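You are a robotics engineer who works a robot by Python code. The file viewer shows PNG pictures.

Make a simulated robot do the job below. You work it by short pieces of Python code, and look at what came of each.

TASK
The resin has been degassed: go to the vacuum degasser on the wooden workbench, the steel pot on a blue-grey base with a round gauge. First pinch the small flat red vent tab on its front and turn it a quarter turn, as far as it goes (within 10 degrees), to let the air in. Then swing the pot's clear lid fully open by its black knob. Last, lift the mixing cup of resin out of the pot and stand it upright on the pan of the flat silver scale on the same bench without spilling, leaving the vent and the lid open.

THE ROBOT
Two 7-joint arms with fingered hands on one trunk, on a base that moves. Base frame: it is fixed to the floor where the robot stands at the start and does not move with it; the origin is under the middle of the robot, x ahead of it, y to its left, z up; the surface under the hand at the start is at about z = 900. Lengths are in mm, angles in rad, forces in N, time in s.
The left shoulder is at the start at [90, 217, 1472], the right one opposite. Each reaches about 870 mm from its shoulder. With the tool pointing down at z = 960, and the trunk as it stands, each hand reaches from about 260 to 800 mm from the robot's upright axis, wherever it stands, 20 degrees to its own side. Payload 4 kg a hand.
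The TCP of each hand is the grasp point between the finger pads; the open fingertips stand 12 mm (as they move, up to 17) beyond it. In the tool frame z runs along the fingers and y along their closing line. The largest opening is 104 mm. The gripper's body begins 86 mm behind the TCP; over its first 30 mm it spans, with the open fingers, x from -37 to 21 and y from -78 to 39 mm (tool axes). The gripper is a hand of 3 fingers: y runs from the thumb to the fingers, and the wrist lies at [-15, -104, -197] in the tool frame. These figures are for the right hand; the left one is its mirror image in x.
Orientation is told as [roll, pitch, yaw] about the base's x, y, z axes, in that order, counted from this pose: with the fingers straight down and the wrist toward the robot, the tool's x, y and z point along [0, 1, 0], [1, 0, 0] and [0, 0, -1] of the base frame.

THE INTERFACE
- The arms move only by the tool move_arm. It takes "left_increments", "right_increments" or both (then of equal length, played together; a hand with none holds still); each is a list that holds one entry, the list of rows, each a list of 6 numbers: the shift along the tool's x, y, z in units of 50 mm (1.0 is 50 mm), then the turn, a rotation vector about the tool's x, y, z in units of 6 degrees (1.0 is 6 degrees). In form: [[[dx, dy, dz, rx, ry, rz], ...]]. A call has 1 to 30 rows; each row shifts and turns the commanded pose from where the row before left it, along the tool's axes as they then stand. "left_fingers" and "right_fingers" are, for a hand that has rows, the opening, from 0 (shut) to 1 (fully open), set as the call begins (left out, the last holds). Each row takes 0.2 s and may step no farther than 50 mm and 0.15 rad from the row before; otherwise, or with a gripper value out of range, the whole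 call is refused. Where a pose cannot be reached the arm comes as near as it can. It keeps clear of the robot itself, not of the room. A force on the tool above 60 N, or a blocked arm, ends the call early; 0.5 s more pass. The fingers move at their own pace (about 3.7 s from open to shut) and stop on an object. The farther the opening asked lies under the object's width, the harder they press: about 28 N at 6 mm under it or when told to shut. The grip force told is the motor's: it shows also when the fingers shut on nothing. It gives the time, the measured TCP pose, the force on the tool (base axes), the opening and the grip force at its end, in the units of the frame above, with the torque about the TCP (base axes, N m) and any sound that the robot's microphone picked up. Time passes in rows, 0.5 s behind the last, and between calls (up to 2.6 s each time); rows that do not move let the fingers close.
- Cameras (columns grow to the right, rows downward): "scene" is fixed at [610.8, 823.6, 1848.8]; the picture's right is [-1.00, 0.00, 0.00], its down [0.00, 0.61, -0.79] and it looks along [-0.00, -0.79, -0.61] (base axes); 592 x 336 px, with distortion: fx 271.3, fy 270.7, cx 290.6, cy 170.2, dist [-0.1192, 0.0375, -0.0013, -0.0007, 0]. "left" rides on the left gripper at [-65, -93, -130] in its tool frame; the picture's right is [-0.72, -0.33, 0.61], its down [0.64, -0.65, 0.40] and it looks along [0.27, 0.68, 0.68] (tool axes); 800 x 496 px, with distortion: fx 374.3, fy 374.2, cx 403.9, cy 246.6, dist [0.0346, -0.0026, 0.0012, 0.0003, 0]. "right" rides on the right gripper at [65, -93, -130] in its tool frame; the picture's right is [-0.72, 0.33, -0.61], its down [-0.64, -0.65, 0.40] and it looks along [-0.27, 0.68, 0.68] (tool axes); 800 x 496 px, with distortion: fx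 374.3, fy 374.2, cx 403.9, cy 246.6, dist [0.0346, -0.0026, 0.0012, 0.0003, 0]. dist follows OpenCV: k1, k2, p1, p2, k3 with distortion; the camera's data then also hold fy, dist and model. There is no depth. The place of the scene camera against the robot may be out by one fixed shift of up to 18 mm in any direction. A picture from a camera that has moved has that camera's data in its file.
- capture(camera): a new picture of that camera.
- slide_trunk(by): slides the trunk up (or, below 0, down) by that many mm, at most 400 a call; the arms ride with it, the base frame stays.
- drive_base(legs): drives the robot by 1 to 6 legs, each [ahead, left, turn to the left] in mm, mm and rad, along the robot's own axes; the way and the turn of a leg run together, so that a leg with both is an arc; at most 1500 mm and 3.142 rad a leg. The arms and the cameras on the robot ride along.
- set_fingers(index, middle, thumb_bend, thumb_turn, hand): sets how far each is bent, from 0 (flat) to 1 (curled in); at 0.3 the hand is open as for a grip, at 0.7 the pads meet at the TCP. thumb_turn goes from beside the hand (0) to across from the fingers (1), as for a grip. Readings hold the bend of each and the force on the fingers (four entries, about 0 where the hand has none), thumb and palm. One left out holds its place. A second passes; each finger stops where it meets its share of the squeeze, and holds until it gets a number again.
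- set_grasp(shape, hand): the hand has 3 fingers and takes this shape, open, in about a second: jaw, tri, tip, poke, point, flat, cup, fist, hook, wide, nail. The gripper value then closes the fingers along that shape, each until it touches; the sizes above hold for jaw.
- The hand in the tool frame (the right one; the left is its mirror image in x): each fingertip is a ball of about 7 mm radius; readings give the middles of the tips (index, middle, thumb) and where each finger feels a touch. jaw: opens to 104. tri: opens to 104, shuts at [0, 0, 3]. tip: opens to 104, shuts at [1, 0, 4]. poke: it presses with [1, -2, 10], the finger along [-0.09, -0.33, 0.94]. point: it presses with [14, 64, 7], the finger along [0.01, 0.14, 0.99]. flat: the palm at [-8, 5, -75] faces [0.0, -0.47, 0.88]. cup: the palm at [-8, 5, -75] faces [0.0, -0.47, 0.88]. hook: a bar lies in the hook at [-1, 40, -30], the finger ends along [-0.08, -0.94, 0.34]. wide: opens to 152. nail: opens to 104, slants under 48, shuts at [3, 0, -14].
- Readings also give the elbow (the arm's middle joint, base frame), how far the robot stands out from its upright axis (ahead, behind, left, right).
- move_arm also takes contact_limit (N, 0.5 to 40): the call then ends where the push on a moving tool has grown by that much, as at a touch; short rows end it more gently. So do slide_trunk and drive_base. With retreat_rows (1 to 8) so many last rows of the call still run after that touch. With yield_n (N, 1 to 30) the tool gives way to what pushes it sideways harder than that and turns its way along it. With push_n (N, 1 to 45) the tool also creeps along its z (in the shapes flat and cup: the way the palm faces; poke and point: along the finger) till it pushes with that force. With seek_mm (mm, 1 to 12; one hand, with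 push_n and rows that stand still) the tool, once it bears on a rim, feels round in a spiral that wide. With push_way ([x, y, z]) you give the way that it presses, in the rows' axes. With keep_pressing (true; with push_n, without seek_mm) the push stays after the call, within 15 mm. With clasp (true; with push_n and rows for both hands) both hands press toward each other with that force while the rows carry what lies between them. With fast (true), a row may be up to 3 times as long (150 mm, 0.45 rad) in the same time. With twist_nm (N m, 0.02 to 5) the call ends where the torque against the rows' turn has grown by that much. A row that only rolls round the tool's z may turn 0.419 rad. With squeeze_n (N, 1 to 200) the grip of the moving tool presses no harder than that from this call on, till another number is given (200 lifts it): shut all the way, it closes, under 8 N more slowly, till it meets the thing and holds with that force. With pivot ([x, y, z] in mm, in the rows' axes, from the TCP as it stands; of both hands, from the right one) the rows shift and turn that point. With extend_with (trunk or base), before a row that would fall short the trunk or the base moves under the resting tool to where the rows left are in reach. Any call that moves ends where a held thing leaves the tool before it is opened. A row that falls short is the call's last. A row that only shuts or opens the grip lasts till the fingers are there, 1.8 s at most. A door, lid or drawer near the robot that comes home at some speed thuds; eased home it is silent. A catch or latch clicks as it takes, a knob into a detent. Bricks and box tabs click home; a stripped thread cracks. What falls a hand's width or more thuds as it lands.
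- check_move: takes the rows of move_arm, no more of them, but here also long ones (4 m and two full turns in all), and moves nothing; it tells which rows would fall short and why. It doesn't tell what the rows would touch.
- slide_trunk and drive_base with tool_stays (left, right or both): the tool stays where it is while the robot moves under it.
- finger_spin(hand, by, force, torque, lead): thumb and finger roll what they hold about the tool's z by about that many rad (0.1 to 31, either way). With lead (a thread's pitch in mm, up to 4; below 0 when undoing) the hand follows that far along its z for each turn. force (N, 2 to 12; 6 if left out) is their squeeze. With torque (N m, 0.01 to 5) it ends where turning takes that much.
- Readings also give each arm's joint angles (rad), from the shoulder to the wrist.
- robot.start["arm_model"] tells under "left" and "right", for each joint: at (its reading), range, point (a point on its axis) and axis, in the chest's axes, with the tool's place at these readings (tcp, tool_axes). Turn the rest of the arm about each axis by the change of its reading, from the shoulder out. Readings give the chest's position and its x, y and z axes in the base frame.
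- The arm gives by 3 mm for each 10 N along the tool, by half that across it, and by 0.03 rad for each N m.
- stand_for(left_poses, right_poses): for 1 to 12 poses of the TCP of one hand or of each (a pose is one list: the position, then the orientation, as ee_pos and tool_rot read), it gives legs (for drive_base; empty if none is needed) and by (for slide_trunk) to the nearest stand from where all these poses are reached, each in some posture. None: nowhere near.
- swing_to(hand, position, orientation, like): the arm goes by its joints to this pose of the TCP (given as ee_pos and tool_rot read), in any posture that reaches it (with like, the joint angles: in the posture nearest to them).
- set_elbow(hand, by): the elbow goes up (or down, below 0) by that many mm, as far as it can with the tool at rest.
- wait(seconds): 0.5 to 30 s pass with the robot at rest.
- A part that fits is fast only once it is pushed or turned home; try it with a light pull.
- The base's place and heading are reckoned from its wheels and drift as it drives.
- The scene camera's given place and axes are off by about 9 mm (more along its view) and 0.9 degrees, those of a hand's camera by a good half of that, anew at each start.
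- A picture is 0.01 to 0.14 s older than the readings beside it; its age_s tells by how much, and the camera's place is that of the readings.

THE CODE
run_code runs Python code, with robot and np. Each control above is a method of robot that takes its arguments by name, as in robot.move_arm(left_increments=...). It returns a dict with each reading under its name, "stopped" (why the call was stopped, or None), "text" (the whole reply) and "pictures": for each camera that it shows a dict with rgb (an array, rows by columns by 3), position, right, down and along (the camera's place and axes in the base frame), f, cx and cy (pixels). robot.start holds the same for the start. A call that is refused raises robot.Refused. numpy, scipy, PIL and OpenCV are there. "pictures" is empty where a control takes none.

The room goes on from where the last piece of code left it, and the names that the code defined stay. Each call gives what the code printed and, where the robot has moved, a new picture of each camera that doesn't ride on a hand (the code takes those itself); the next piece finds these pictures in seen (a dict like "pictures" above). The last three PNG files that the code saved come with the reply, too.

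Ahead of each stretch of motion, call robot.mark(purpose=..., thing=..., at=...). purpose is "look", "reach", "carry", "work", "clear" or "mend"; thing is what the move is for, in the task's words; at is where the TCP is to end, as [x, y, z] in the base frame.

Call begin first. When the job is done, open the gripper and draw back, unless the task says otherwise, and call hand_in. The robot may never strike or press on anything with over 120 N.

Request:
begin()

```text
The code runs in /workdir/runs/start0.
time: 0.0
left_ee_pos: [595.5, 136.2, 1520.3]
left_tool_rot: [0.002, 0.003, 0.0]
left_contact_force: [0.0, 0.5, -0.1]
left_torque: [-0.03, -0.02, 0.03]
left_finger_gap: 103.6
left_gripper_force: 0.1
left_shape: jaw
left_bend: [0.3, 0.3, 0.3, 0.97]
left_finger forces: [0.1, 0.1, 0.0, 0.1, 0.1, 0.1]
left_fingertips: [[-5.6, 57.7, 3.1], [10.8, 58.7, 3.6], [-0.7, -59.1, 1.7]]
left_joint angles: [1.902, 1.133, -1.246, 1.672, 1.52, -1.492, 0.979]
left_elbow: [312.1, 396.7, 1615.9]
right_ee_pos: [510.6, -250.8, 1586.5]
right_tool_rot: [0.001, -0.001, 0.0]
right_contact_force: [-0.2, 0.3, 0.8]
right_torque: [-0.01, 0.03, 0.01]
right_finger_gap: 103.7
right_gripper_force: 0.0
right_shape: jaw
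right_bend: [0.3, 0.3, 0.3, 0.97]
right_finger forces: [0.0, 0.0, 0.0, 0.0, 0.0, 0.1]
right_fingertips: [[5.5, 58.1, 2.4], [-10.7, 59.6, 4.1], [0.4, -59.0, 2.5]]
right_joint angles: [1.6, 1.339, -0.627, 1.782, -1.606, 1.857, -2.34]
right_elbow: [269.4, -463.9, 1573.9]
trunk travel left (down, up): [-861.0, 79.0]
robot x, y, heading: [3.8, 0.6, 0.001]
stands out: [673.0, 304.0, 467.0, 542.0]
chest position: [2.5, -0.9, 1444.8]
chest axes: [[1.0, 0.0, -0.0026], [0.0, 1.0, 0.0005], [0.0026, -0.0005, 1.0]]
at 0 s; pictures: scene
```

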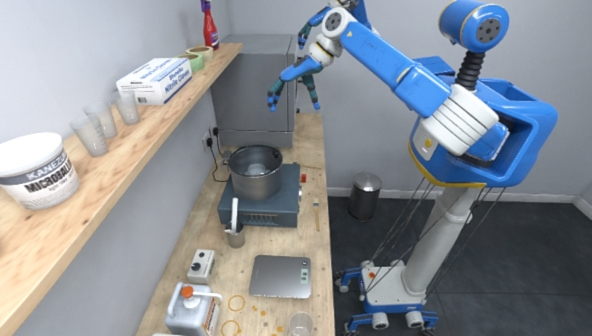

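```python
import numpy as np, cv2
from PIL import Image
print(robot.start.keys())
print(robot.start['arm_model'])
P={}
for c in ['scene','left','right']:
    r=robot.capture(camera=c)
    p=r['pictures'][c]; P[c]=p
    print(c,{k:v for k,v in p.items() if k!='rgb'})
Image.fromarray(P['left']['rgb']).save('l.png')
Image.fromarray(P['right']['rgb']).save('r.png')
Image.fromarray(P['scene']['rgb'][120:336,150:370]).resize((1100,1080),Image.BICUBIC).save('s.png')
```

```text
dict_keys(['stopped', 'text', 'time', 'left_ee_pos', 'left_tool_rot', 'left_contact_force', 'left_torque', 'left_finger_gap', 'left_gripper_force', 'left_shape', 'left_bend', 'left_finger forces', 'left_fingertips', 'left_joint angles', 'left_elbow', 'right_ee_pos', 'right_tool_rot', 'right_contact_force', 'right_torque', 'right_finger_gap', 'right_gripper_force', 'right_shape', 'right_bend', 'right_finger forces', 'right_fingertips', 'right_joint angles', 'right_elbow', 'trunk travel left (down, up)', 'robot x, y, heading', 'stands out', 'chest position', 'chest axes', 'pictures', 'arm_model'])
{'left': {'at': [1.90189, 1.13254, -1.24582, 1.67203, 1.51948, -1.49173, 0.97843], 'range': [[-1.15192, 2.96706], [-0.40143, 2.56563], [-2.56563, 2.56563], [0.03491, 2.51327], [-2.86234, 2.86234], [-2.00713, 2.00713], [-3.00197, 3.00197]], 'point': [[66.2, 155.7, 1.0], [85.7, 217.6, 27.2], [146.7, 279.2, 68.4], [305.8, 400.1, 174.0], [376.7, 332.3, 215.9], [483.6, 152.4, 275.6], [516.9, 152.3, 231.8]], 'axis': [[0.0008, -0.9555, -0.2951], [-0.3275, -0.2791, 0.9027], [-0.6354, -0.6421, -0.429], [0.5336, 0.0364, -0.8449], [-0.4911, 0.8268, -0.2745], [-0.6603, -0.5588, -0.5018], [-0.6052, 0.0003, 0.7961]], 'slides': [False, False, False, False, False, False, False], 'tcp': [588.8, 137.2, 78.8], 'tool_axes': [[-0.0002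, 1.0, -0.0006], [1.0, 0.0002, 0.0042], [0.0042, -0.0006, -1.0]]}, 'right': {'at': [1.60099, 1.33832, -0.62675, 1.7825, -1.6057, 1.85633, -2.34084], 'range': [[-1.15192, 2.96706], [-0.40143, 2.56563], [-2.56563, 2.56563], [0.03491, 2.51327], [-2.86234, 2.86234], [-2.00713, 2.00713], [-3.00197, 3.00197]], 'point': [[66.2, -154.3, 1.1], [86.8, -218.0, 21.6], [135.5, -296.6, 47.6], [263.4, -464.1, 129.3], [318.3, -414.2, 206.0], [397.0, -264.3, 342.7], [430.3, -264.4, 299.0]], 'axis': [[-0.0008, -0.9552, 0.296], [0.0327, -0.2958, -0.9547], [0.5067, -0.8184, 0.2709], [-0.7169, -0.2254, 0.6597], [0.3617, 0.6887, 0.6284], [-0.5707, 0.6965, -0.435], [0.6055, -0.0009, -0.7959]], 'slides': [False, False, False, False, False, False, False], 'tcp': [502.3, -249.4, 146.0], 'tool_axes': [[0.001, 1.0, -0.0004], [1.0, -0.001, 0.0046], [0.0046, -0.0004, -1.0]]}}
scene {'position': array([ 610.8,  823.6, 1848.8]), 'right': array([-1.    ,  0.0024,  0.    ]), 'down': array([ 0.0015,  0.6127, -0.7903]), 'along': array([-0.0019, -0.7903, -0.6127]), 'f': 271.3, 'cx': 290.6, 'cy': 170.2, 'fy': 270.7, 'dist': array([-0.1192,  0.0375, -0.0013, -0.0007,  0.    ]), 'model': 'radial', 'age_s': 0.041}
left {'position': array([ 506.7,   69.8, 1648.9]), 'right': array([-0.327 , -0.7193, -0.613 ]), 'down': array([-0.6533,  0.6408, -0.4033]), 'along': array([ 0.6829,  0.2685, -0.6794]), 'f': 374.3, 'cx': 403.9, 'cy': 246.6, 'fy': 374.2, 'dist': array([ 0.0346, -0.0026,  0.0012,  0.0003,  0.    ]), 'model': 'radial', 'age_s': 0.042}
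right {'position': array([ 418.1, -184.7, 1715.6]), 'right': array([ 0.3257, -0.7188,  0.6143]), 'down': array([-0.6524, -0.6411, -0.4042]), 'along': array([ 0.6844, -0.2691, -0.6776]), 'f': 374.3, 'cx': 403.9, 'cy': 246.6, 'fy': 374.2, 'dist': array([ 0.0346, -0.0026,  0.0012,  0.0003,  0.    ]), 'model': 'radial', 'age_s': 0.043}
at 0 s; pictures: l.png, r.png, s.png
```

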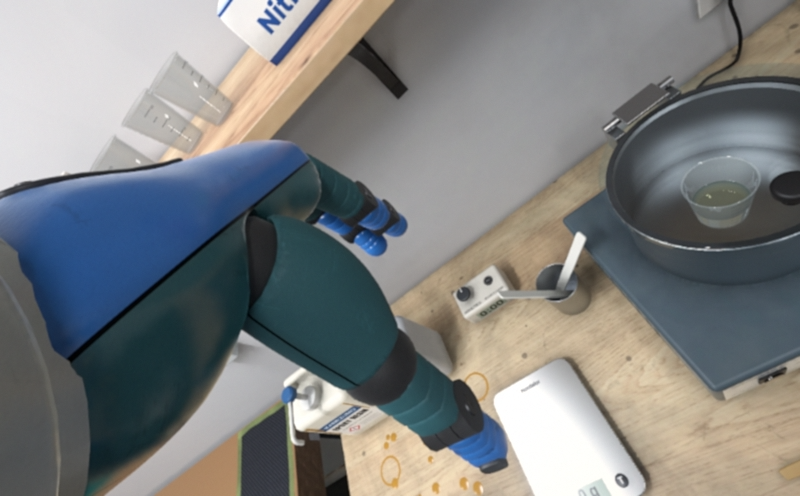

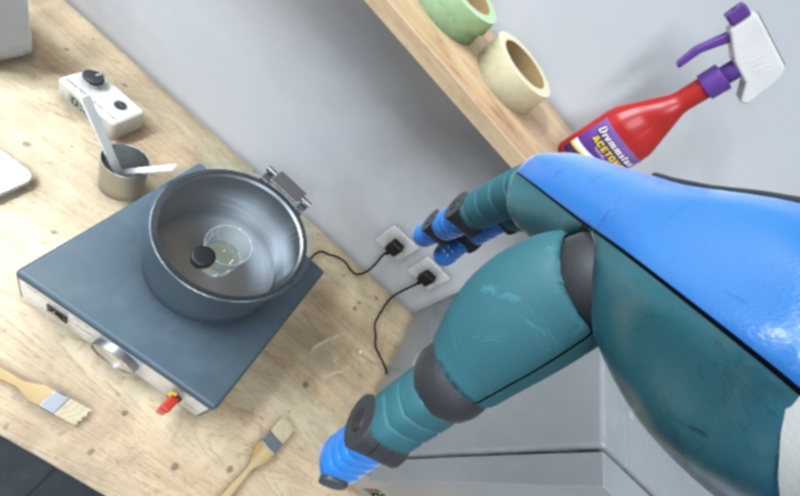

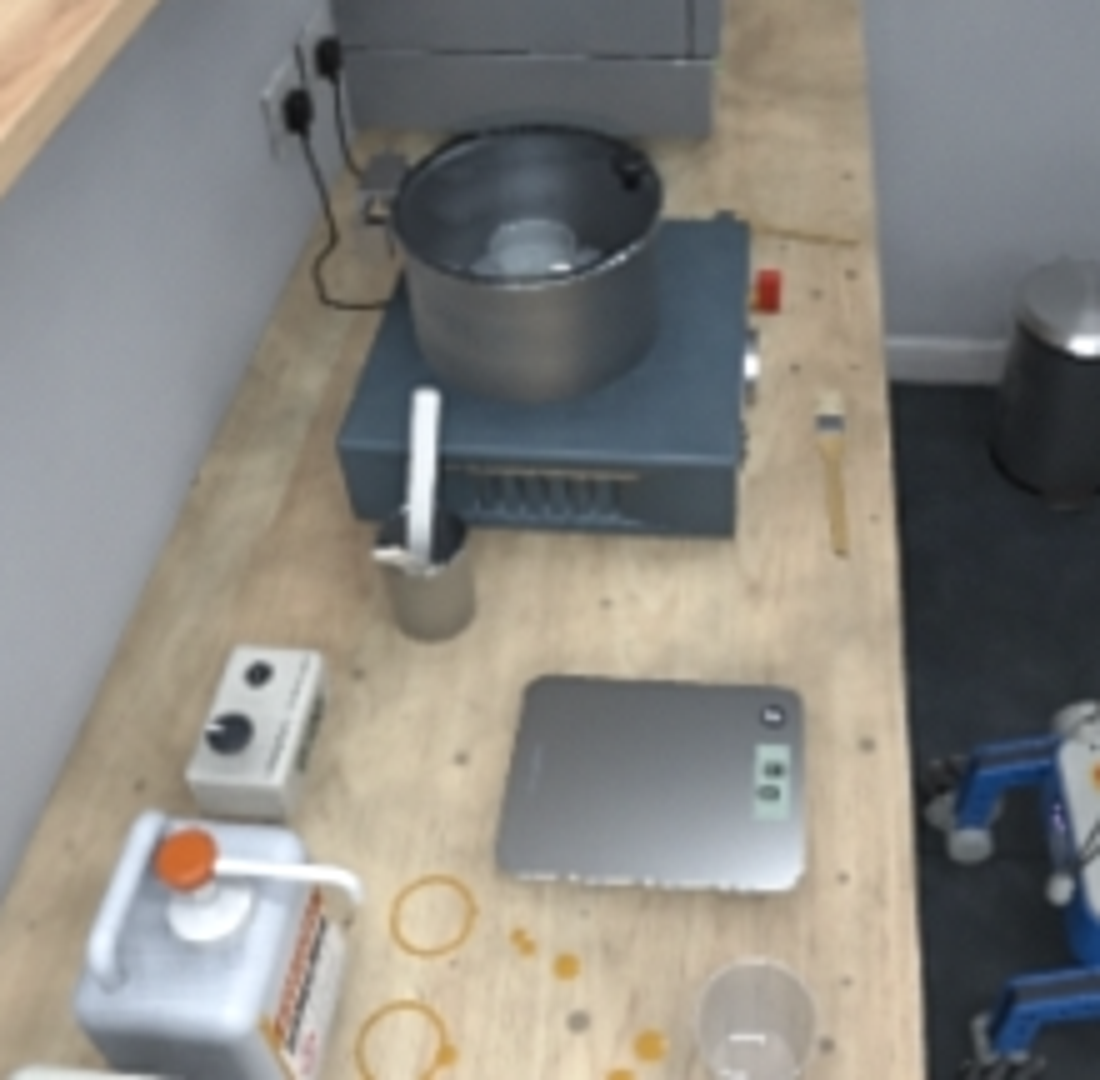

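```python
def K(p): return np.array([[p['f'],0,p['cx']],[0,p.get('fy',p['f']),p['cy']],[0,0,1.]])
def Rc(p): return np.array([p['right'],p['down'],p['along']],float)
def ray(p,uv):
    n=cv2.undistortPointsIter(np.array([[uv]],float),K(p),np.array(p['dist'],float),None,None,(3,50,1e-9))[0,0]
    d=Rc(p).T@np.array([n[0],n[1],1.]); return np.array(p['position'],float),d/np.linalg.norm(d)
def proj(p,X):
    X=np.atleast_2d(np.array(X,float)); c=(X-p['position'])@Rc(p).T
    return cv2.projectPoints(c,np.zeros(3),np.zeros(3),K(p),np.array(p['dist'],float))[0][:,0]
def onz(p,uv,z,ax=2):
    o,d=ray(p,uv); return o+d*(z-o[ax])/d[ax]
def tri(*obs):
    A=np.zeros((3,3));b=np.zeros(3);R=[]
    for p,uv in obs:
        o,d=ray(p,uv);M=np.eye(3)-np.outer(d,d);A+=M;b+=M@o;R.append((o,M))
    X=np.linalg.solve(A,b); return X.round(1),[round(float(np.linalg.norm(M@(X-o))),1) for o,M in R]
def crop(p,x0,y0,x1,y1,s,name,grid=20,pts=None):
    im=cv2.resize(p['rgb'][y0:y1,x0:x1],None,fx=s,fy=s,interpolation=cv2.INTER_CUBIC).copy()
    for x in range((x0//grid+1)*grid,x1,grid):
        X=int((x-x0+.5)*s);cv2.line(im,(X,0),(X,8),(255,255,0),1);cv2.putText(im,str(x),(X-12,20),0,.4,(255,0,255),1)
        for y in range((y0//grid+1)*grid,y1,grid):
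            cv2.circle(im,(X,int((y-y0+.5)*s)),1,(255,0,255),-1)
    for y in range((y0//grid+1)*grid,y1,grid):
        Y=int((y-y0+.5)*s);cv2.line(im,(0,Y),(8,Y),(255,255,0),1);cv2.putText(im,str(y),(10,Y+4),0,.4,(255,0,255),1)
    if pts is not None:
        for u,v in proj(p,pts):
            if abs(u)<5000 and abs(v)<5000: cv2.circle(im,(int((u-x0+.5)*s),int((v-y0+.5)*s)),2,(0,255,0),-1)
    Image.fromarray(im).save(name)
crop(P['right'],0,140,340,440,4,'a.png')
crop(P['left'],540,50,800,420,4,'b.png')
crop(P['scene'],205,130,325,240,10,'c.png',10)
```

```text
at 0 s; pictures: a.png, b.png, c.png
```

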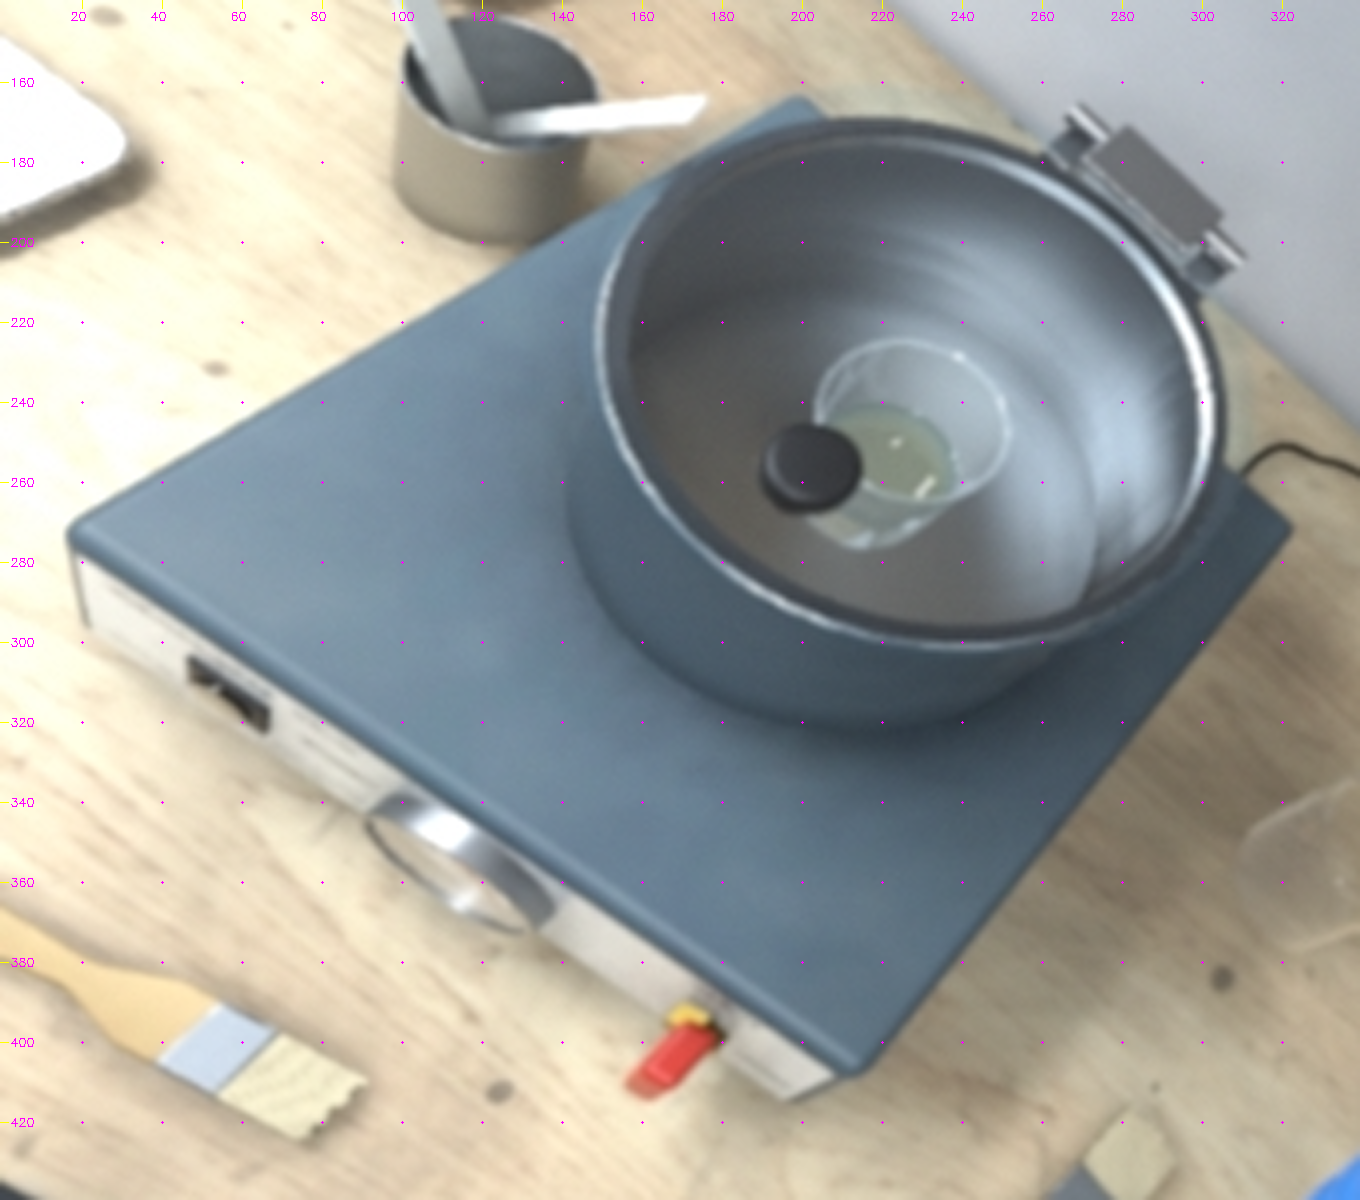

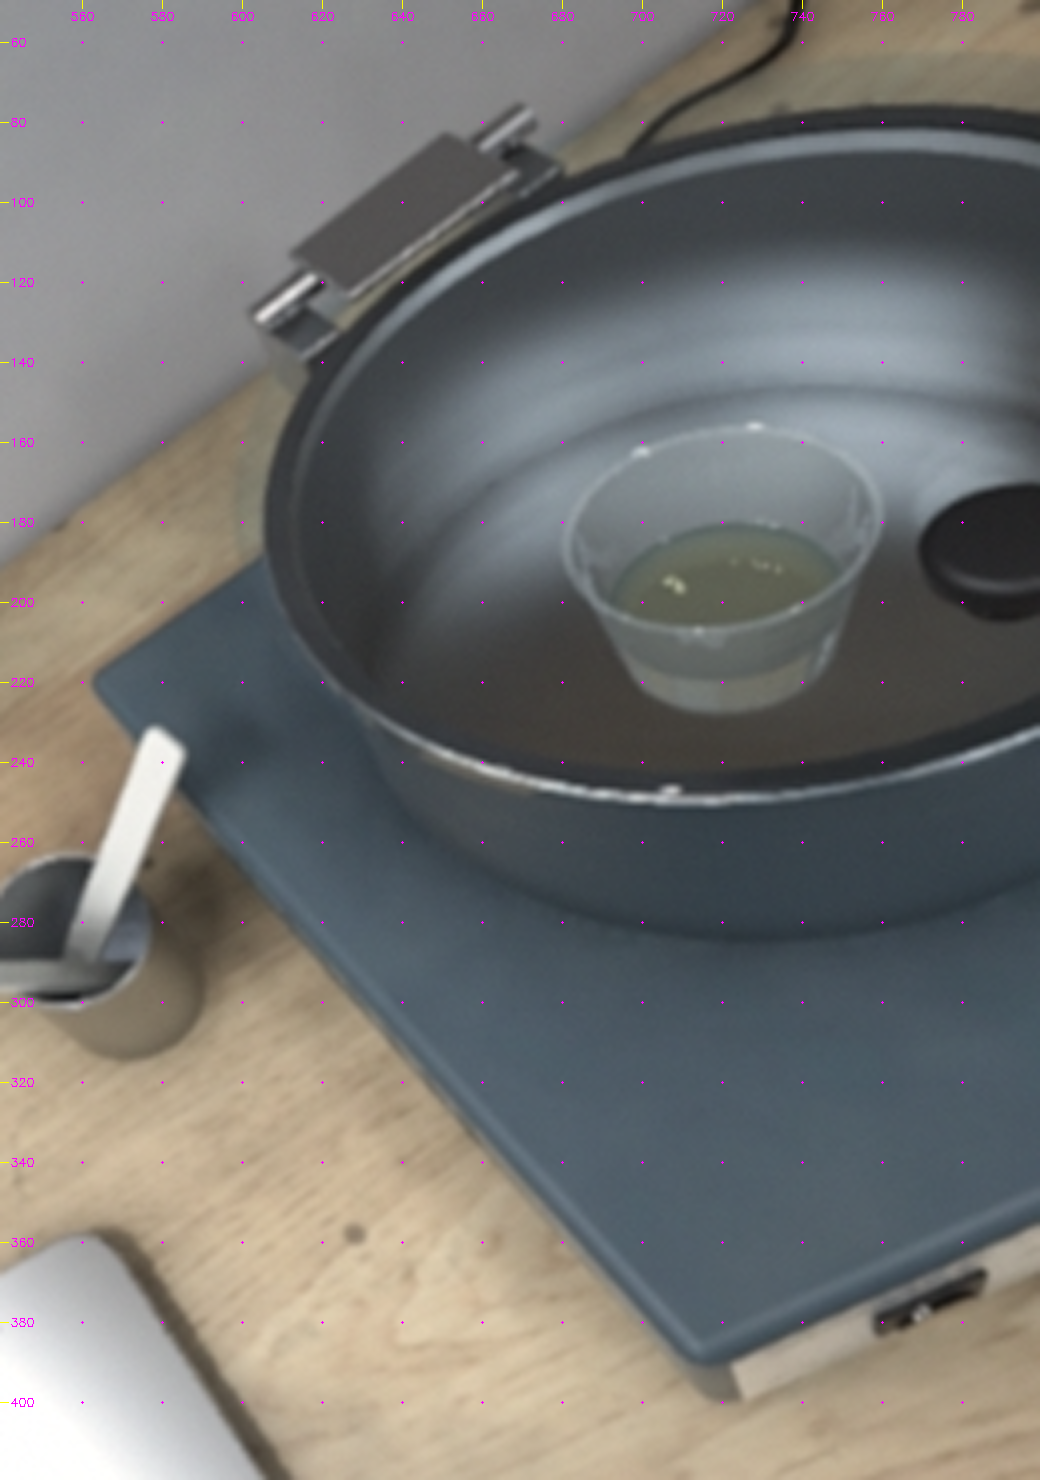

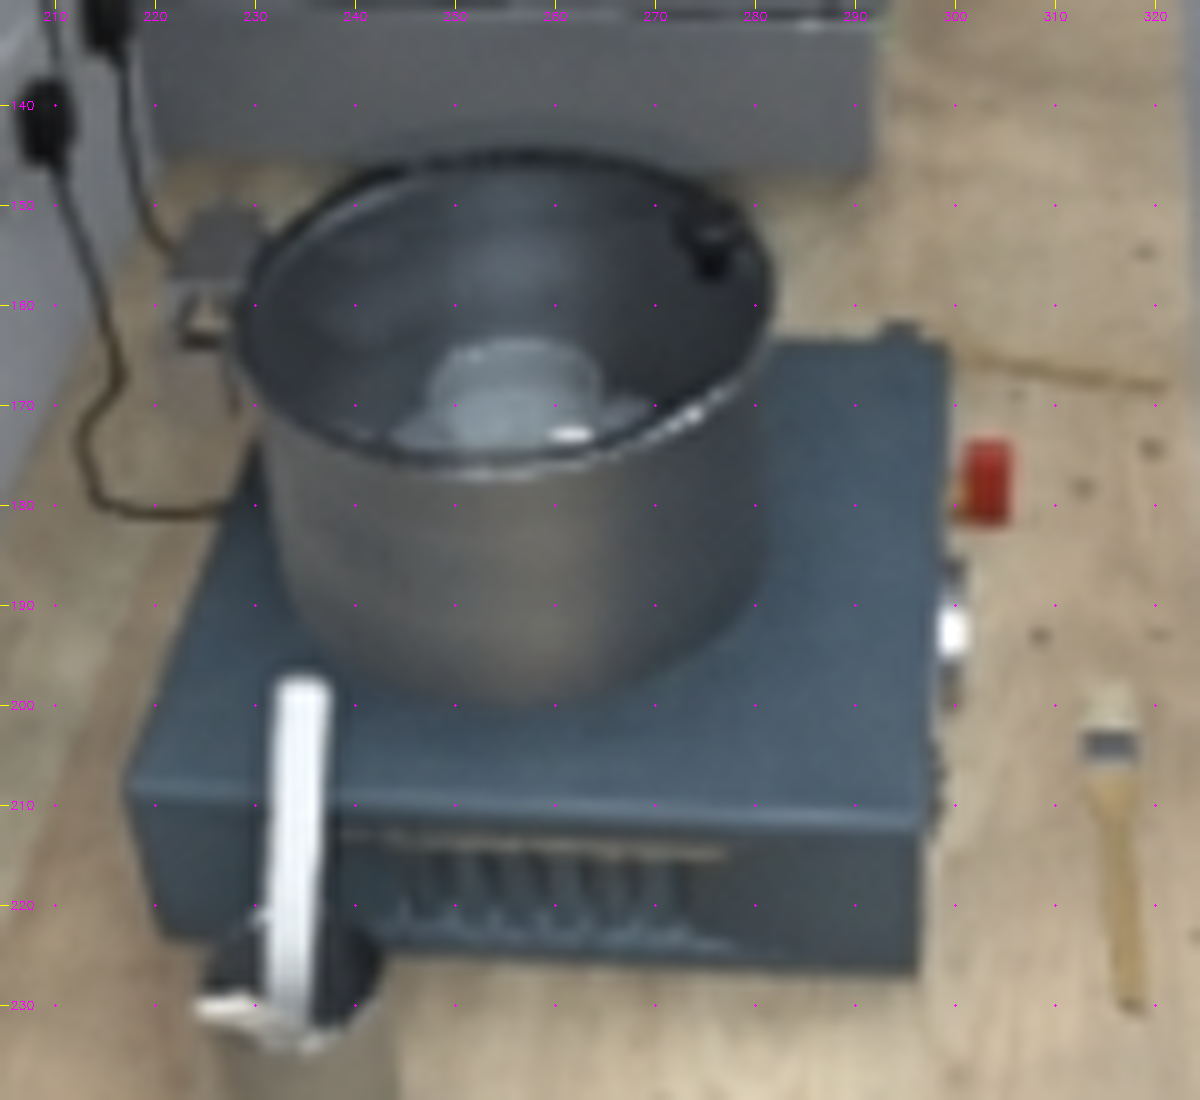

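```python
S,L,R=P['scene'],P['left'],P['right']
print('base FL top',tri((S,(297,211.5)),(L,(715,389)),(R,(17,273))), tri((L,(715,389)),(R,(17,273))))
print('base BL top',tri((S,(217,208)),(L,(563,219.5)),(R,(199,164))),tri((L,(563,219.5)),(R,(199,164))))
print('base FR top',tri((S,(299,164)),(R,(213,407))))
print('knob top',tri((S,(275.5,151.5)),(L,(792,184)),(R,(203,255))),tri((L,(792,184)),(R,(203,255))))
print('hinge L',tri((L,(603.5,129.5)),(R,(267.5,167))))
print('hinge R',tri((L,(672,77.5)),(R,(309,205.5))))
print('cup rim c',tri((S,(256,168)),(L,(720.5,181.5)),(R,(227.5,244.5))),tri((L,(720.5,181.5)),(R,(227.5,244.5))))
print('tab',tri((S,(303.3,177.8)),(R,(167,404.5))))
print('stick top',tri((S,(235,197.5)),(L,(581,234)),(R,(174,166.5))))
print('knot',tri((L,(628,358)),(R,(53.5,231.5)),(S,(270.8,240.2))))
print('knot2',tri((R,(124,412.3)),(S,(308.4,193))))
print('switch',tri((L,(772,375)),(R,(56.5,313))))
for n,uv in dict(a=(257,255),b=(311,258),c=(310,298),d=(249,295)).items(): print(n,onz(S,uv,920))
for uv in [(322,122),(328,200),(335,335)]: print('edge',onz(S,uv,900))
for uv in [(220,148),(190,215),(150,305)]: print('wall',onz(S,uv,900))
crop(P['left'],440,330,700,496,5,'b.png')
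crop(P['scene'],0,0,330,336,4,'c.png',20)
```

```text
base FL top (array([ 586. ,   32.6, 1015.9]), [4.0, 5.3, 1.6]) (array([ 589.5,   33.5, 1007.4]), [3.0, 3.0])
base BL top (array([ 920.7,   13.3, 1012.3]), [4.7, 0.8, 5.3]) (array([ 916.1,   13.4, 1015. ]), [2.9, 2.9])
base FR top (array([ 565. , -291.2, 1024.5]), [0.2, 0.2])
knob top (array([ 671.7, -133.7, 1205. ]), [2.0, 2.6, 3.1]) (array([ 674.2, -134.3, 1197.7]), [1.9, 1.9])
hinge L (array([ 895.1,  -99. , 1167.4]), [2.2, 2.2])
hinge R (array([ 886.5, -196.6, 1170.2]), [2.0, 2.0])
cup rim c (array([ 759.6, -140.5, 1110.8]), [4.7, 0.6, 4.3]) (array([ 758.2, -140.2, 1108.4]), [2.0, 2.0])
tab (array([ 544.9, -237.2,  977.8]), [1.0, 1.0])
stick top (array([ 835.5,   15.4, 1078.1]), [2.7, 1.1, 3.7])
knot (array([696.5,  91.1, 898.3]), [3.8, 1.7, 2.1])
knot2 (array([ 518.9, -197.3,  910. ]), [1.4, 1.4])
switch (array([580.8, -29.3, 964.6]), [2.4, 2.4])
a [744.22841875 183.02224615 920.        ]
b [528.05722201 197.38963767 920.        ]
c [540.99951204 364.85205856 920.        ]
d [757.89102207 353.83233553 920.        ]
edge [ 372.19465329 -987.44539403  900.        ]
edge [ 420.80831742 -155.1664079   900.        ]
edge [463.99775121 485.71940146 900.        ]
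wall [1061.96388436 -634.93814907  900.        ]
wall [1089.26075873  -50.7458      900.        ]
wall [1115.38090414  393.28323621  900.        ]
at 0 s; pictures: b.png, c.png
```

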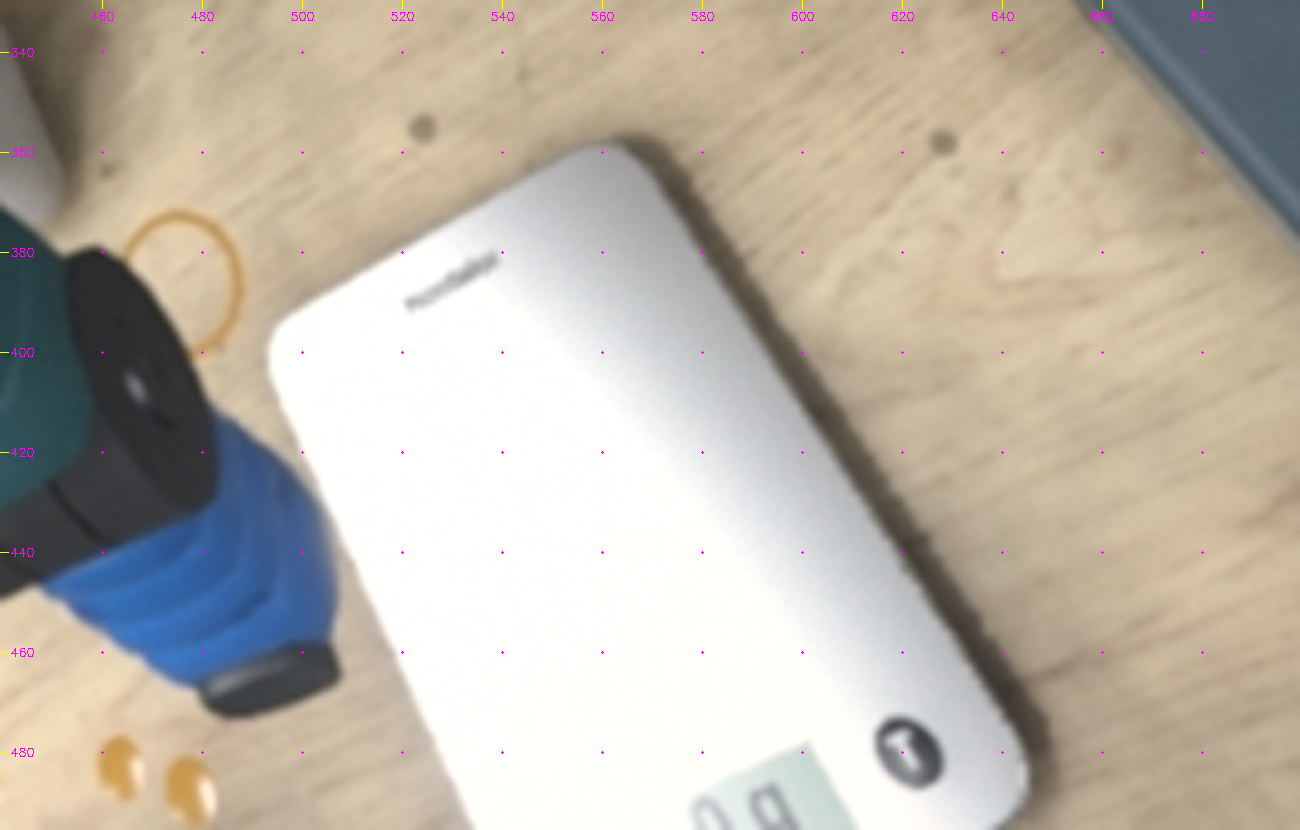

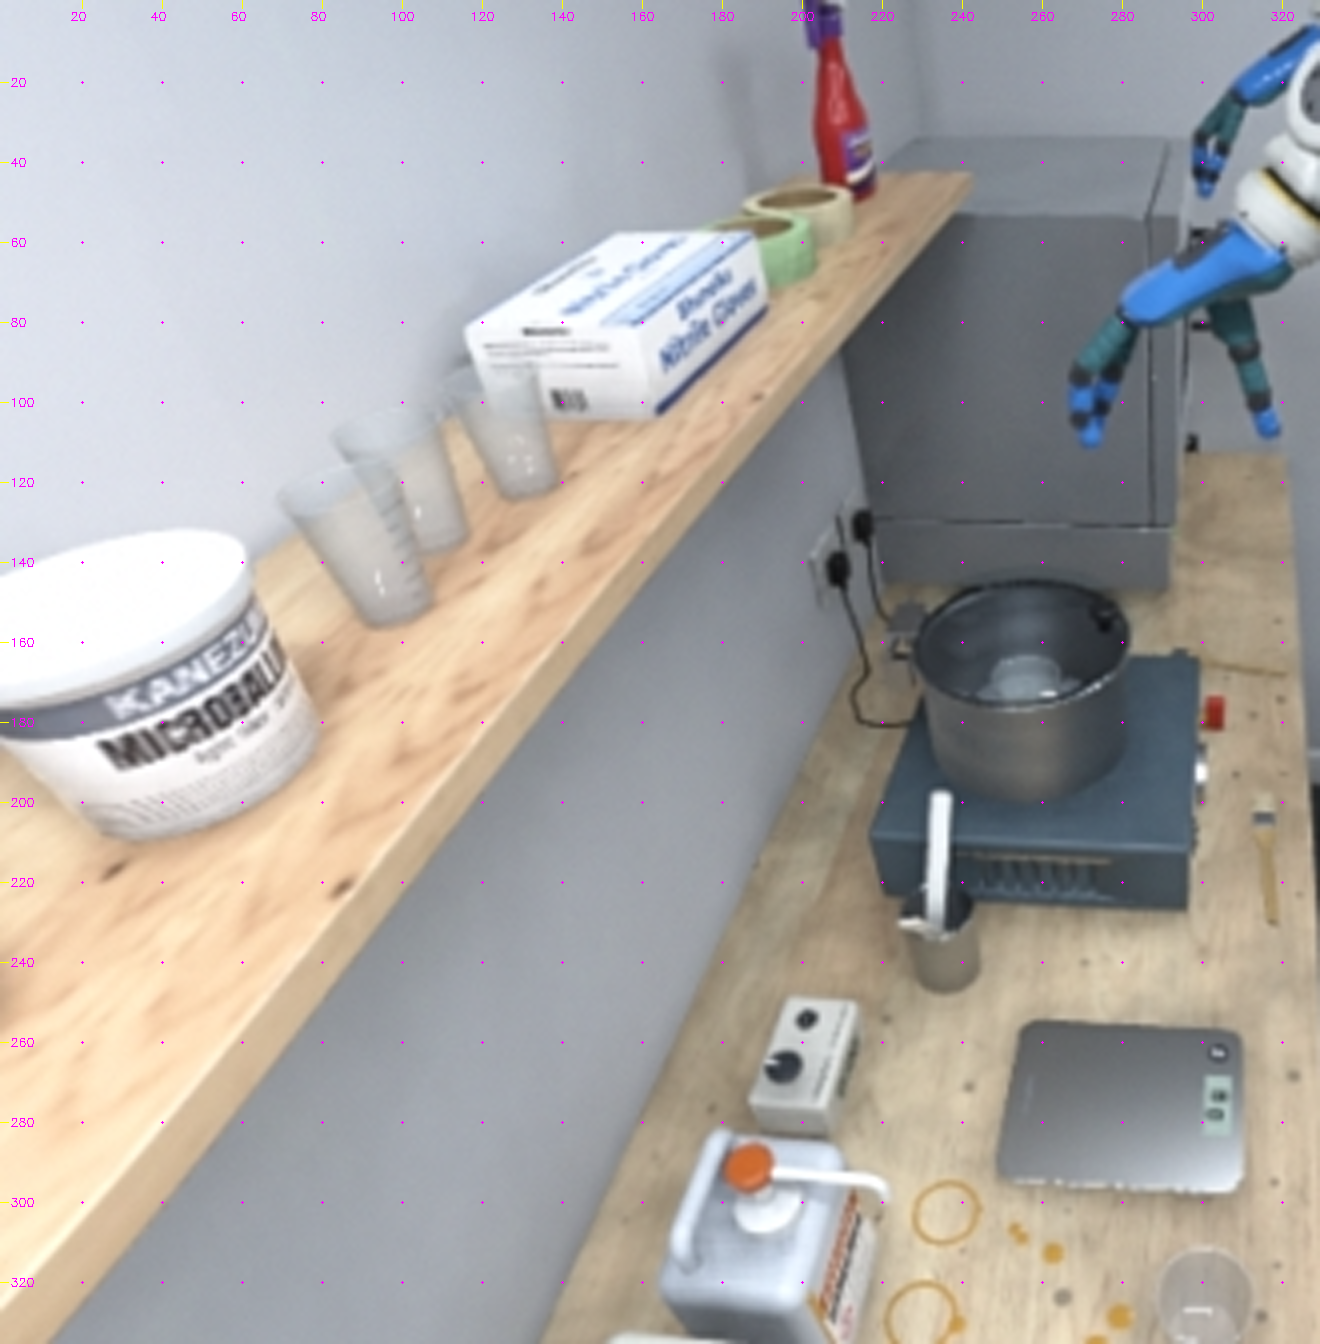

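```python
crop(P['right'],340,0,660,200,4,'a.png')
crop(P['left'],80,0,440,190,4,'b.png')
crop(P['scene'],300,0,592,336,4,'c.png',20)
```

```text
at 0 s; pictures: a.png, b.png, c.png
```

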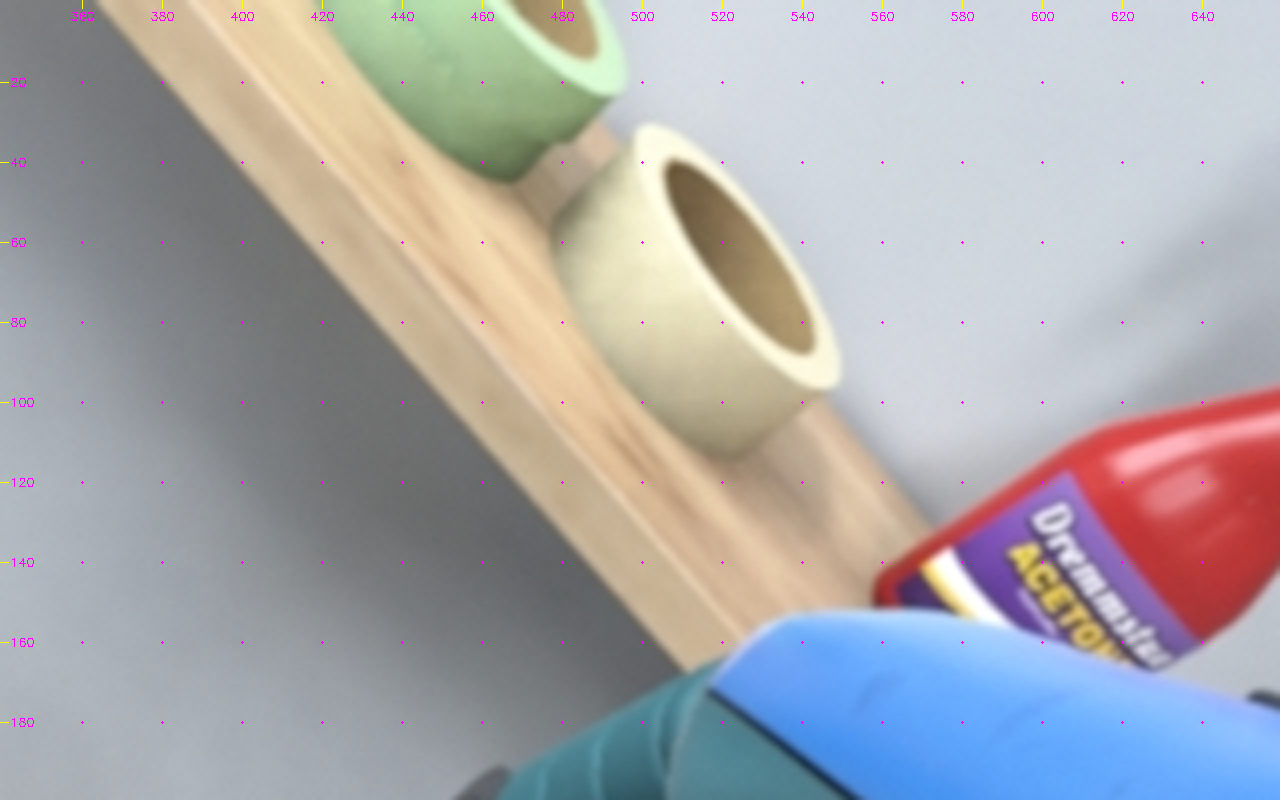

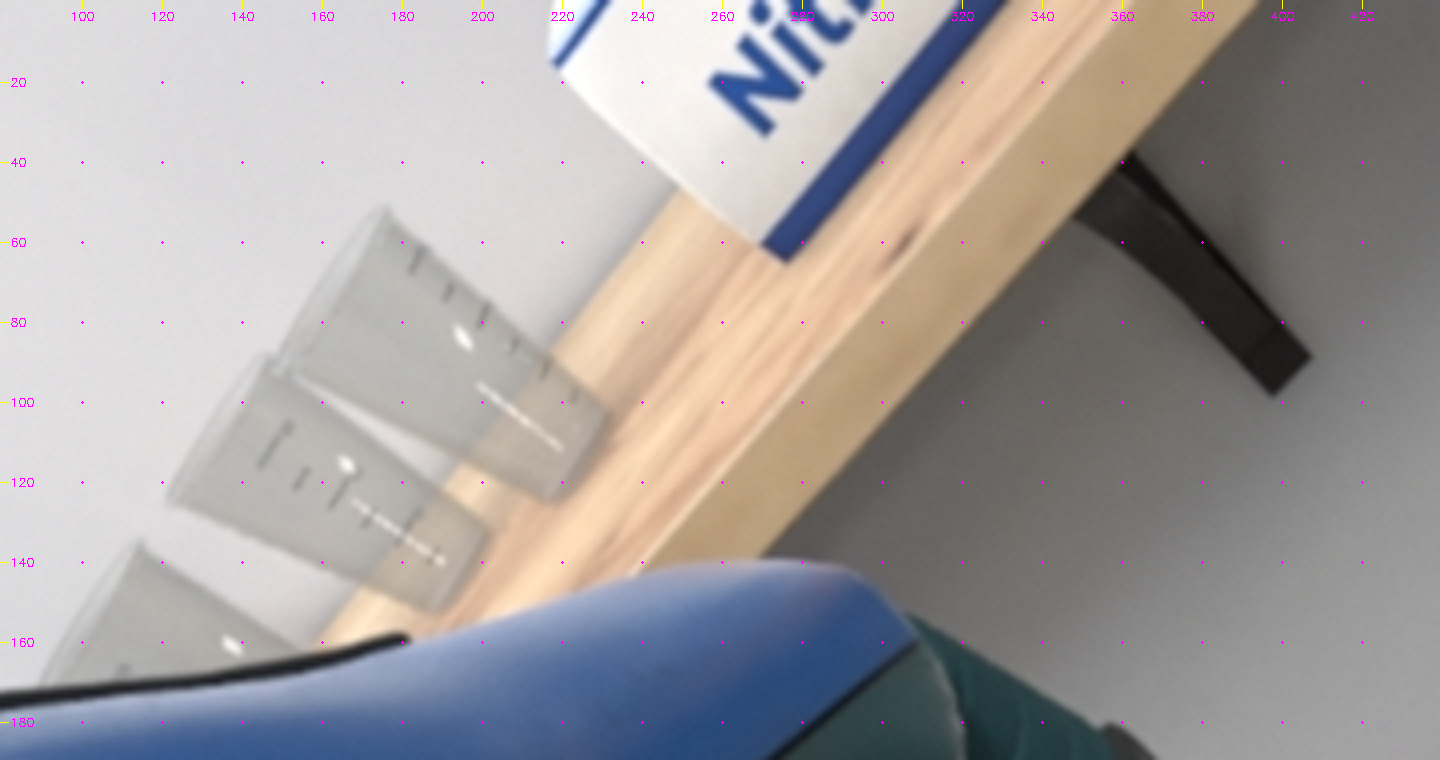

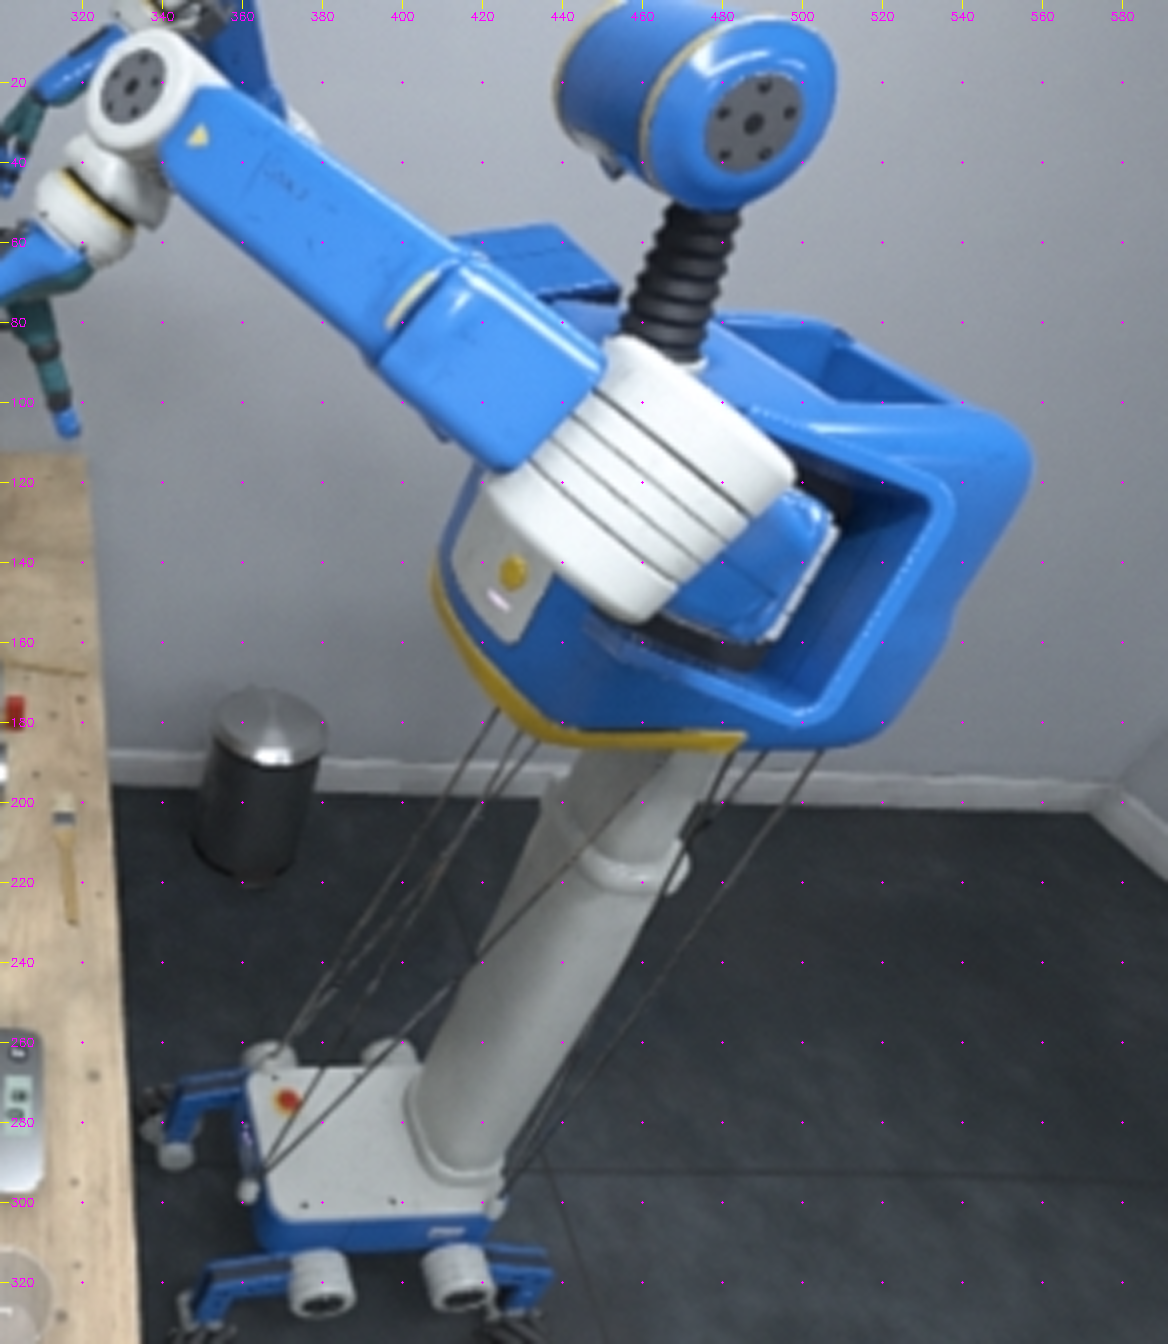

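```python
print('knot',tri((S,(188.7,98.5)),(L,(306,60))))
print('box corner',tri((S,(163.5,103)),(L,(276,65))))
for z in (1500,1520,1540):
    print(z,[onz(S,uv,z).round() for uv in [(242,42.5),(80,229)]],[onz(L,uv,z).round() for uv in [(362,0),(240,141)]],[onz(R,uv,z).round() for uv in [(386,0),(524,158)]])
for z in (1480,1500,1520):
    print('bottom',z,[onz(S,uv,z).round() for uv in [(210,86),(13,335)]],[onz(L,uv,z).round() for uv in [(394,0),(270,138)]],[onz(R,uv,z).round() for uv in [(364,0),(511,167)]])
print('bracket',onz(L,(402,93),1095,0))
for uv in [(338,276),(350,333),(428,332)]: print('wheel',onz(S,uv,50))
print('cab',onz(S,(291,146.5),900),onz(S,(221,145),900),onz(S,(294,53),-650,1))
print('chest front',onz(S,(407,145),0,1),onz(S,(436,185),100,1))
print('tare',tri((S,(304,262.7)),(L,(621.3,480))))
print('logo',tri((S,(256.3,273.5)),(L,(530,386))))
print('knot',tri((S,(241.7,271.2)),(L,(524,355.3))))
print('ring',tri((S,(236.2,302.5)),(L,(475,386.5))))
```

```text
knot (array([ 891.5,  115.8, 1544.8]), [9.1, 9.1])
box corner (array([ 951.7,  148.7, 1546.7]), [9.6, 9.6])
1500 [array([ 887., -830., 1500.]), array([ 974.,  540., 1500.])] [array([ 995.,   40., 1500.]), array([1007.,  269., 1500.])] [array([ 950.,  -96., 1500.]), array([ 944., -379., 1500.])]
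1520 [array([ 871., -735., 1520.]), array([ 953.,  556., 1520.])] [array([ 929.,   44., 1520.]), array([ 940.,  242., 1520.])] [array([ 901., -104., 1520.]), array([ 895., -361., 1520.])]
1540 [array([ 855., -640., 1540.]), array([ 932.,  572., 1540.])] [array([ 864.,   48., 1540.]), array([ 873.,  215., 1540.])] [array([ 851., -112., 1540.]), array([ 847., -343., 1540.])]
bottom 1480 [array([ 917., -180., 1480.]), array([ 974.,  701., 1480.])] [array([ 978.,   15., 1480.]), array([ 990.,  236., 1480.])] [array([ 947.,  -75., 1480.]), array([ 936., -376., 1480.])]
bottom 1500 [array([ 901., -126., 1500.]), array([ 954.,  708., 1500.])] [array([ 922.,   22., 1500.]), array([ 933.,  216., 1500.])] [array([ 902.,  -84., 1500.]), array([ 892., -360., 1500.])]
bottom 1520 [array([ 884.,  -71., 1520.]), array([ 934.,  715., 1520.])] [array([ 866.,   28., 1520.]), array([ 876.,  197., 1520.])] [array([ 857.,  -93., 1520.]), array([ 848., -343., 1520.])]
bracket [1095.           76.13445126 1332.72598049]
wheel [ 261.82087056 -231.01165851   50.        ]
wheel [236.78017228 173.34817619  50.        ]
wheel [-264.08587334  188.71513409   50.        ]
cab [ 604.66836795 -649.8206544   900.        ] [1062.77407826 -670.89135156  900.        ] [ 589.27227097 -650.         1482.82834175]
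chest front [ 1.81928838e+02 -1.13686838e-13  1.32631754e+03] [  76.18728985  100.         1217.55535589]
tare (array([560.5, 214.9, 915.1]), [4.1, 4.1])
logo (array([743. , 259.7, 909.5]), [2.1, 2.1])
knot (array([803. , 240.8, 893.5]), [1.3, 1.3])
ring (array([808.3, 367.7, 890.4]), [2.5, 2.5])
at 0 s; pictures: none, as the robot has not moved
```

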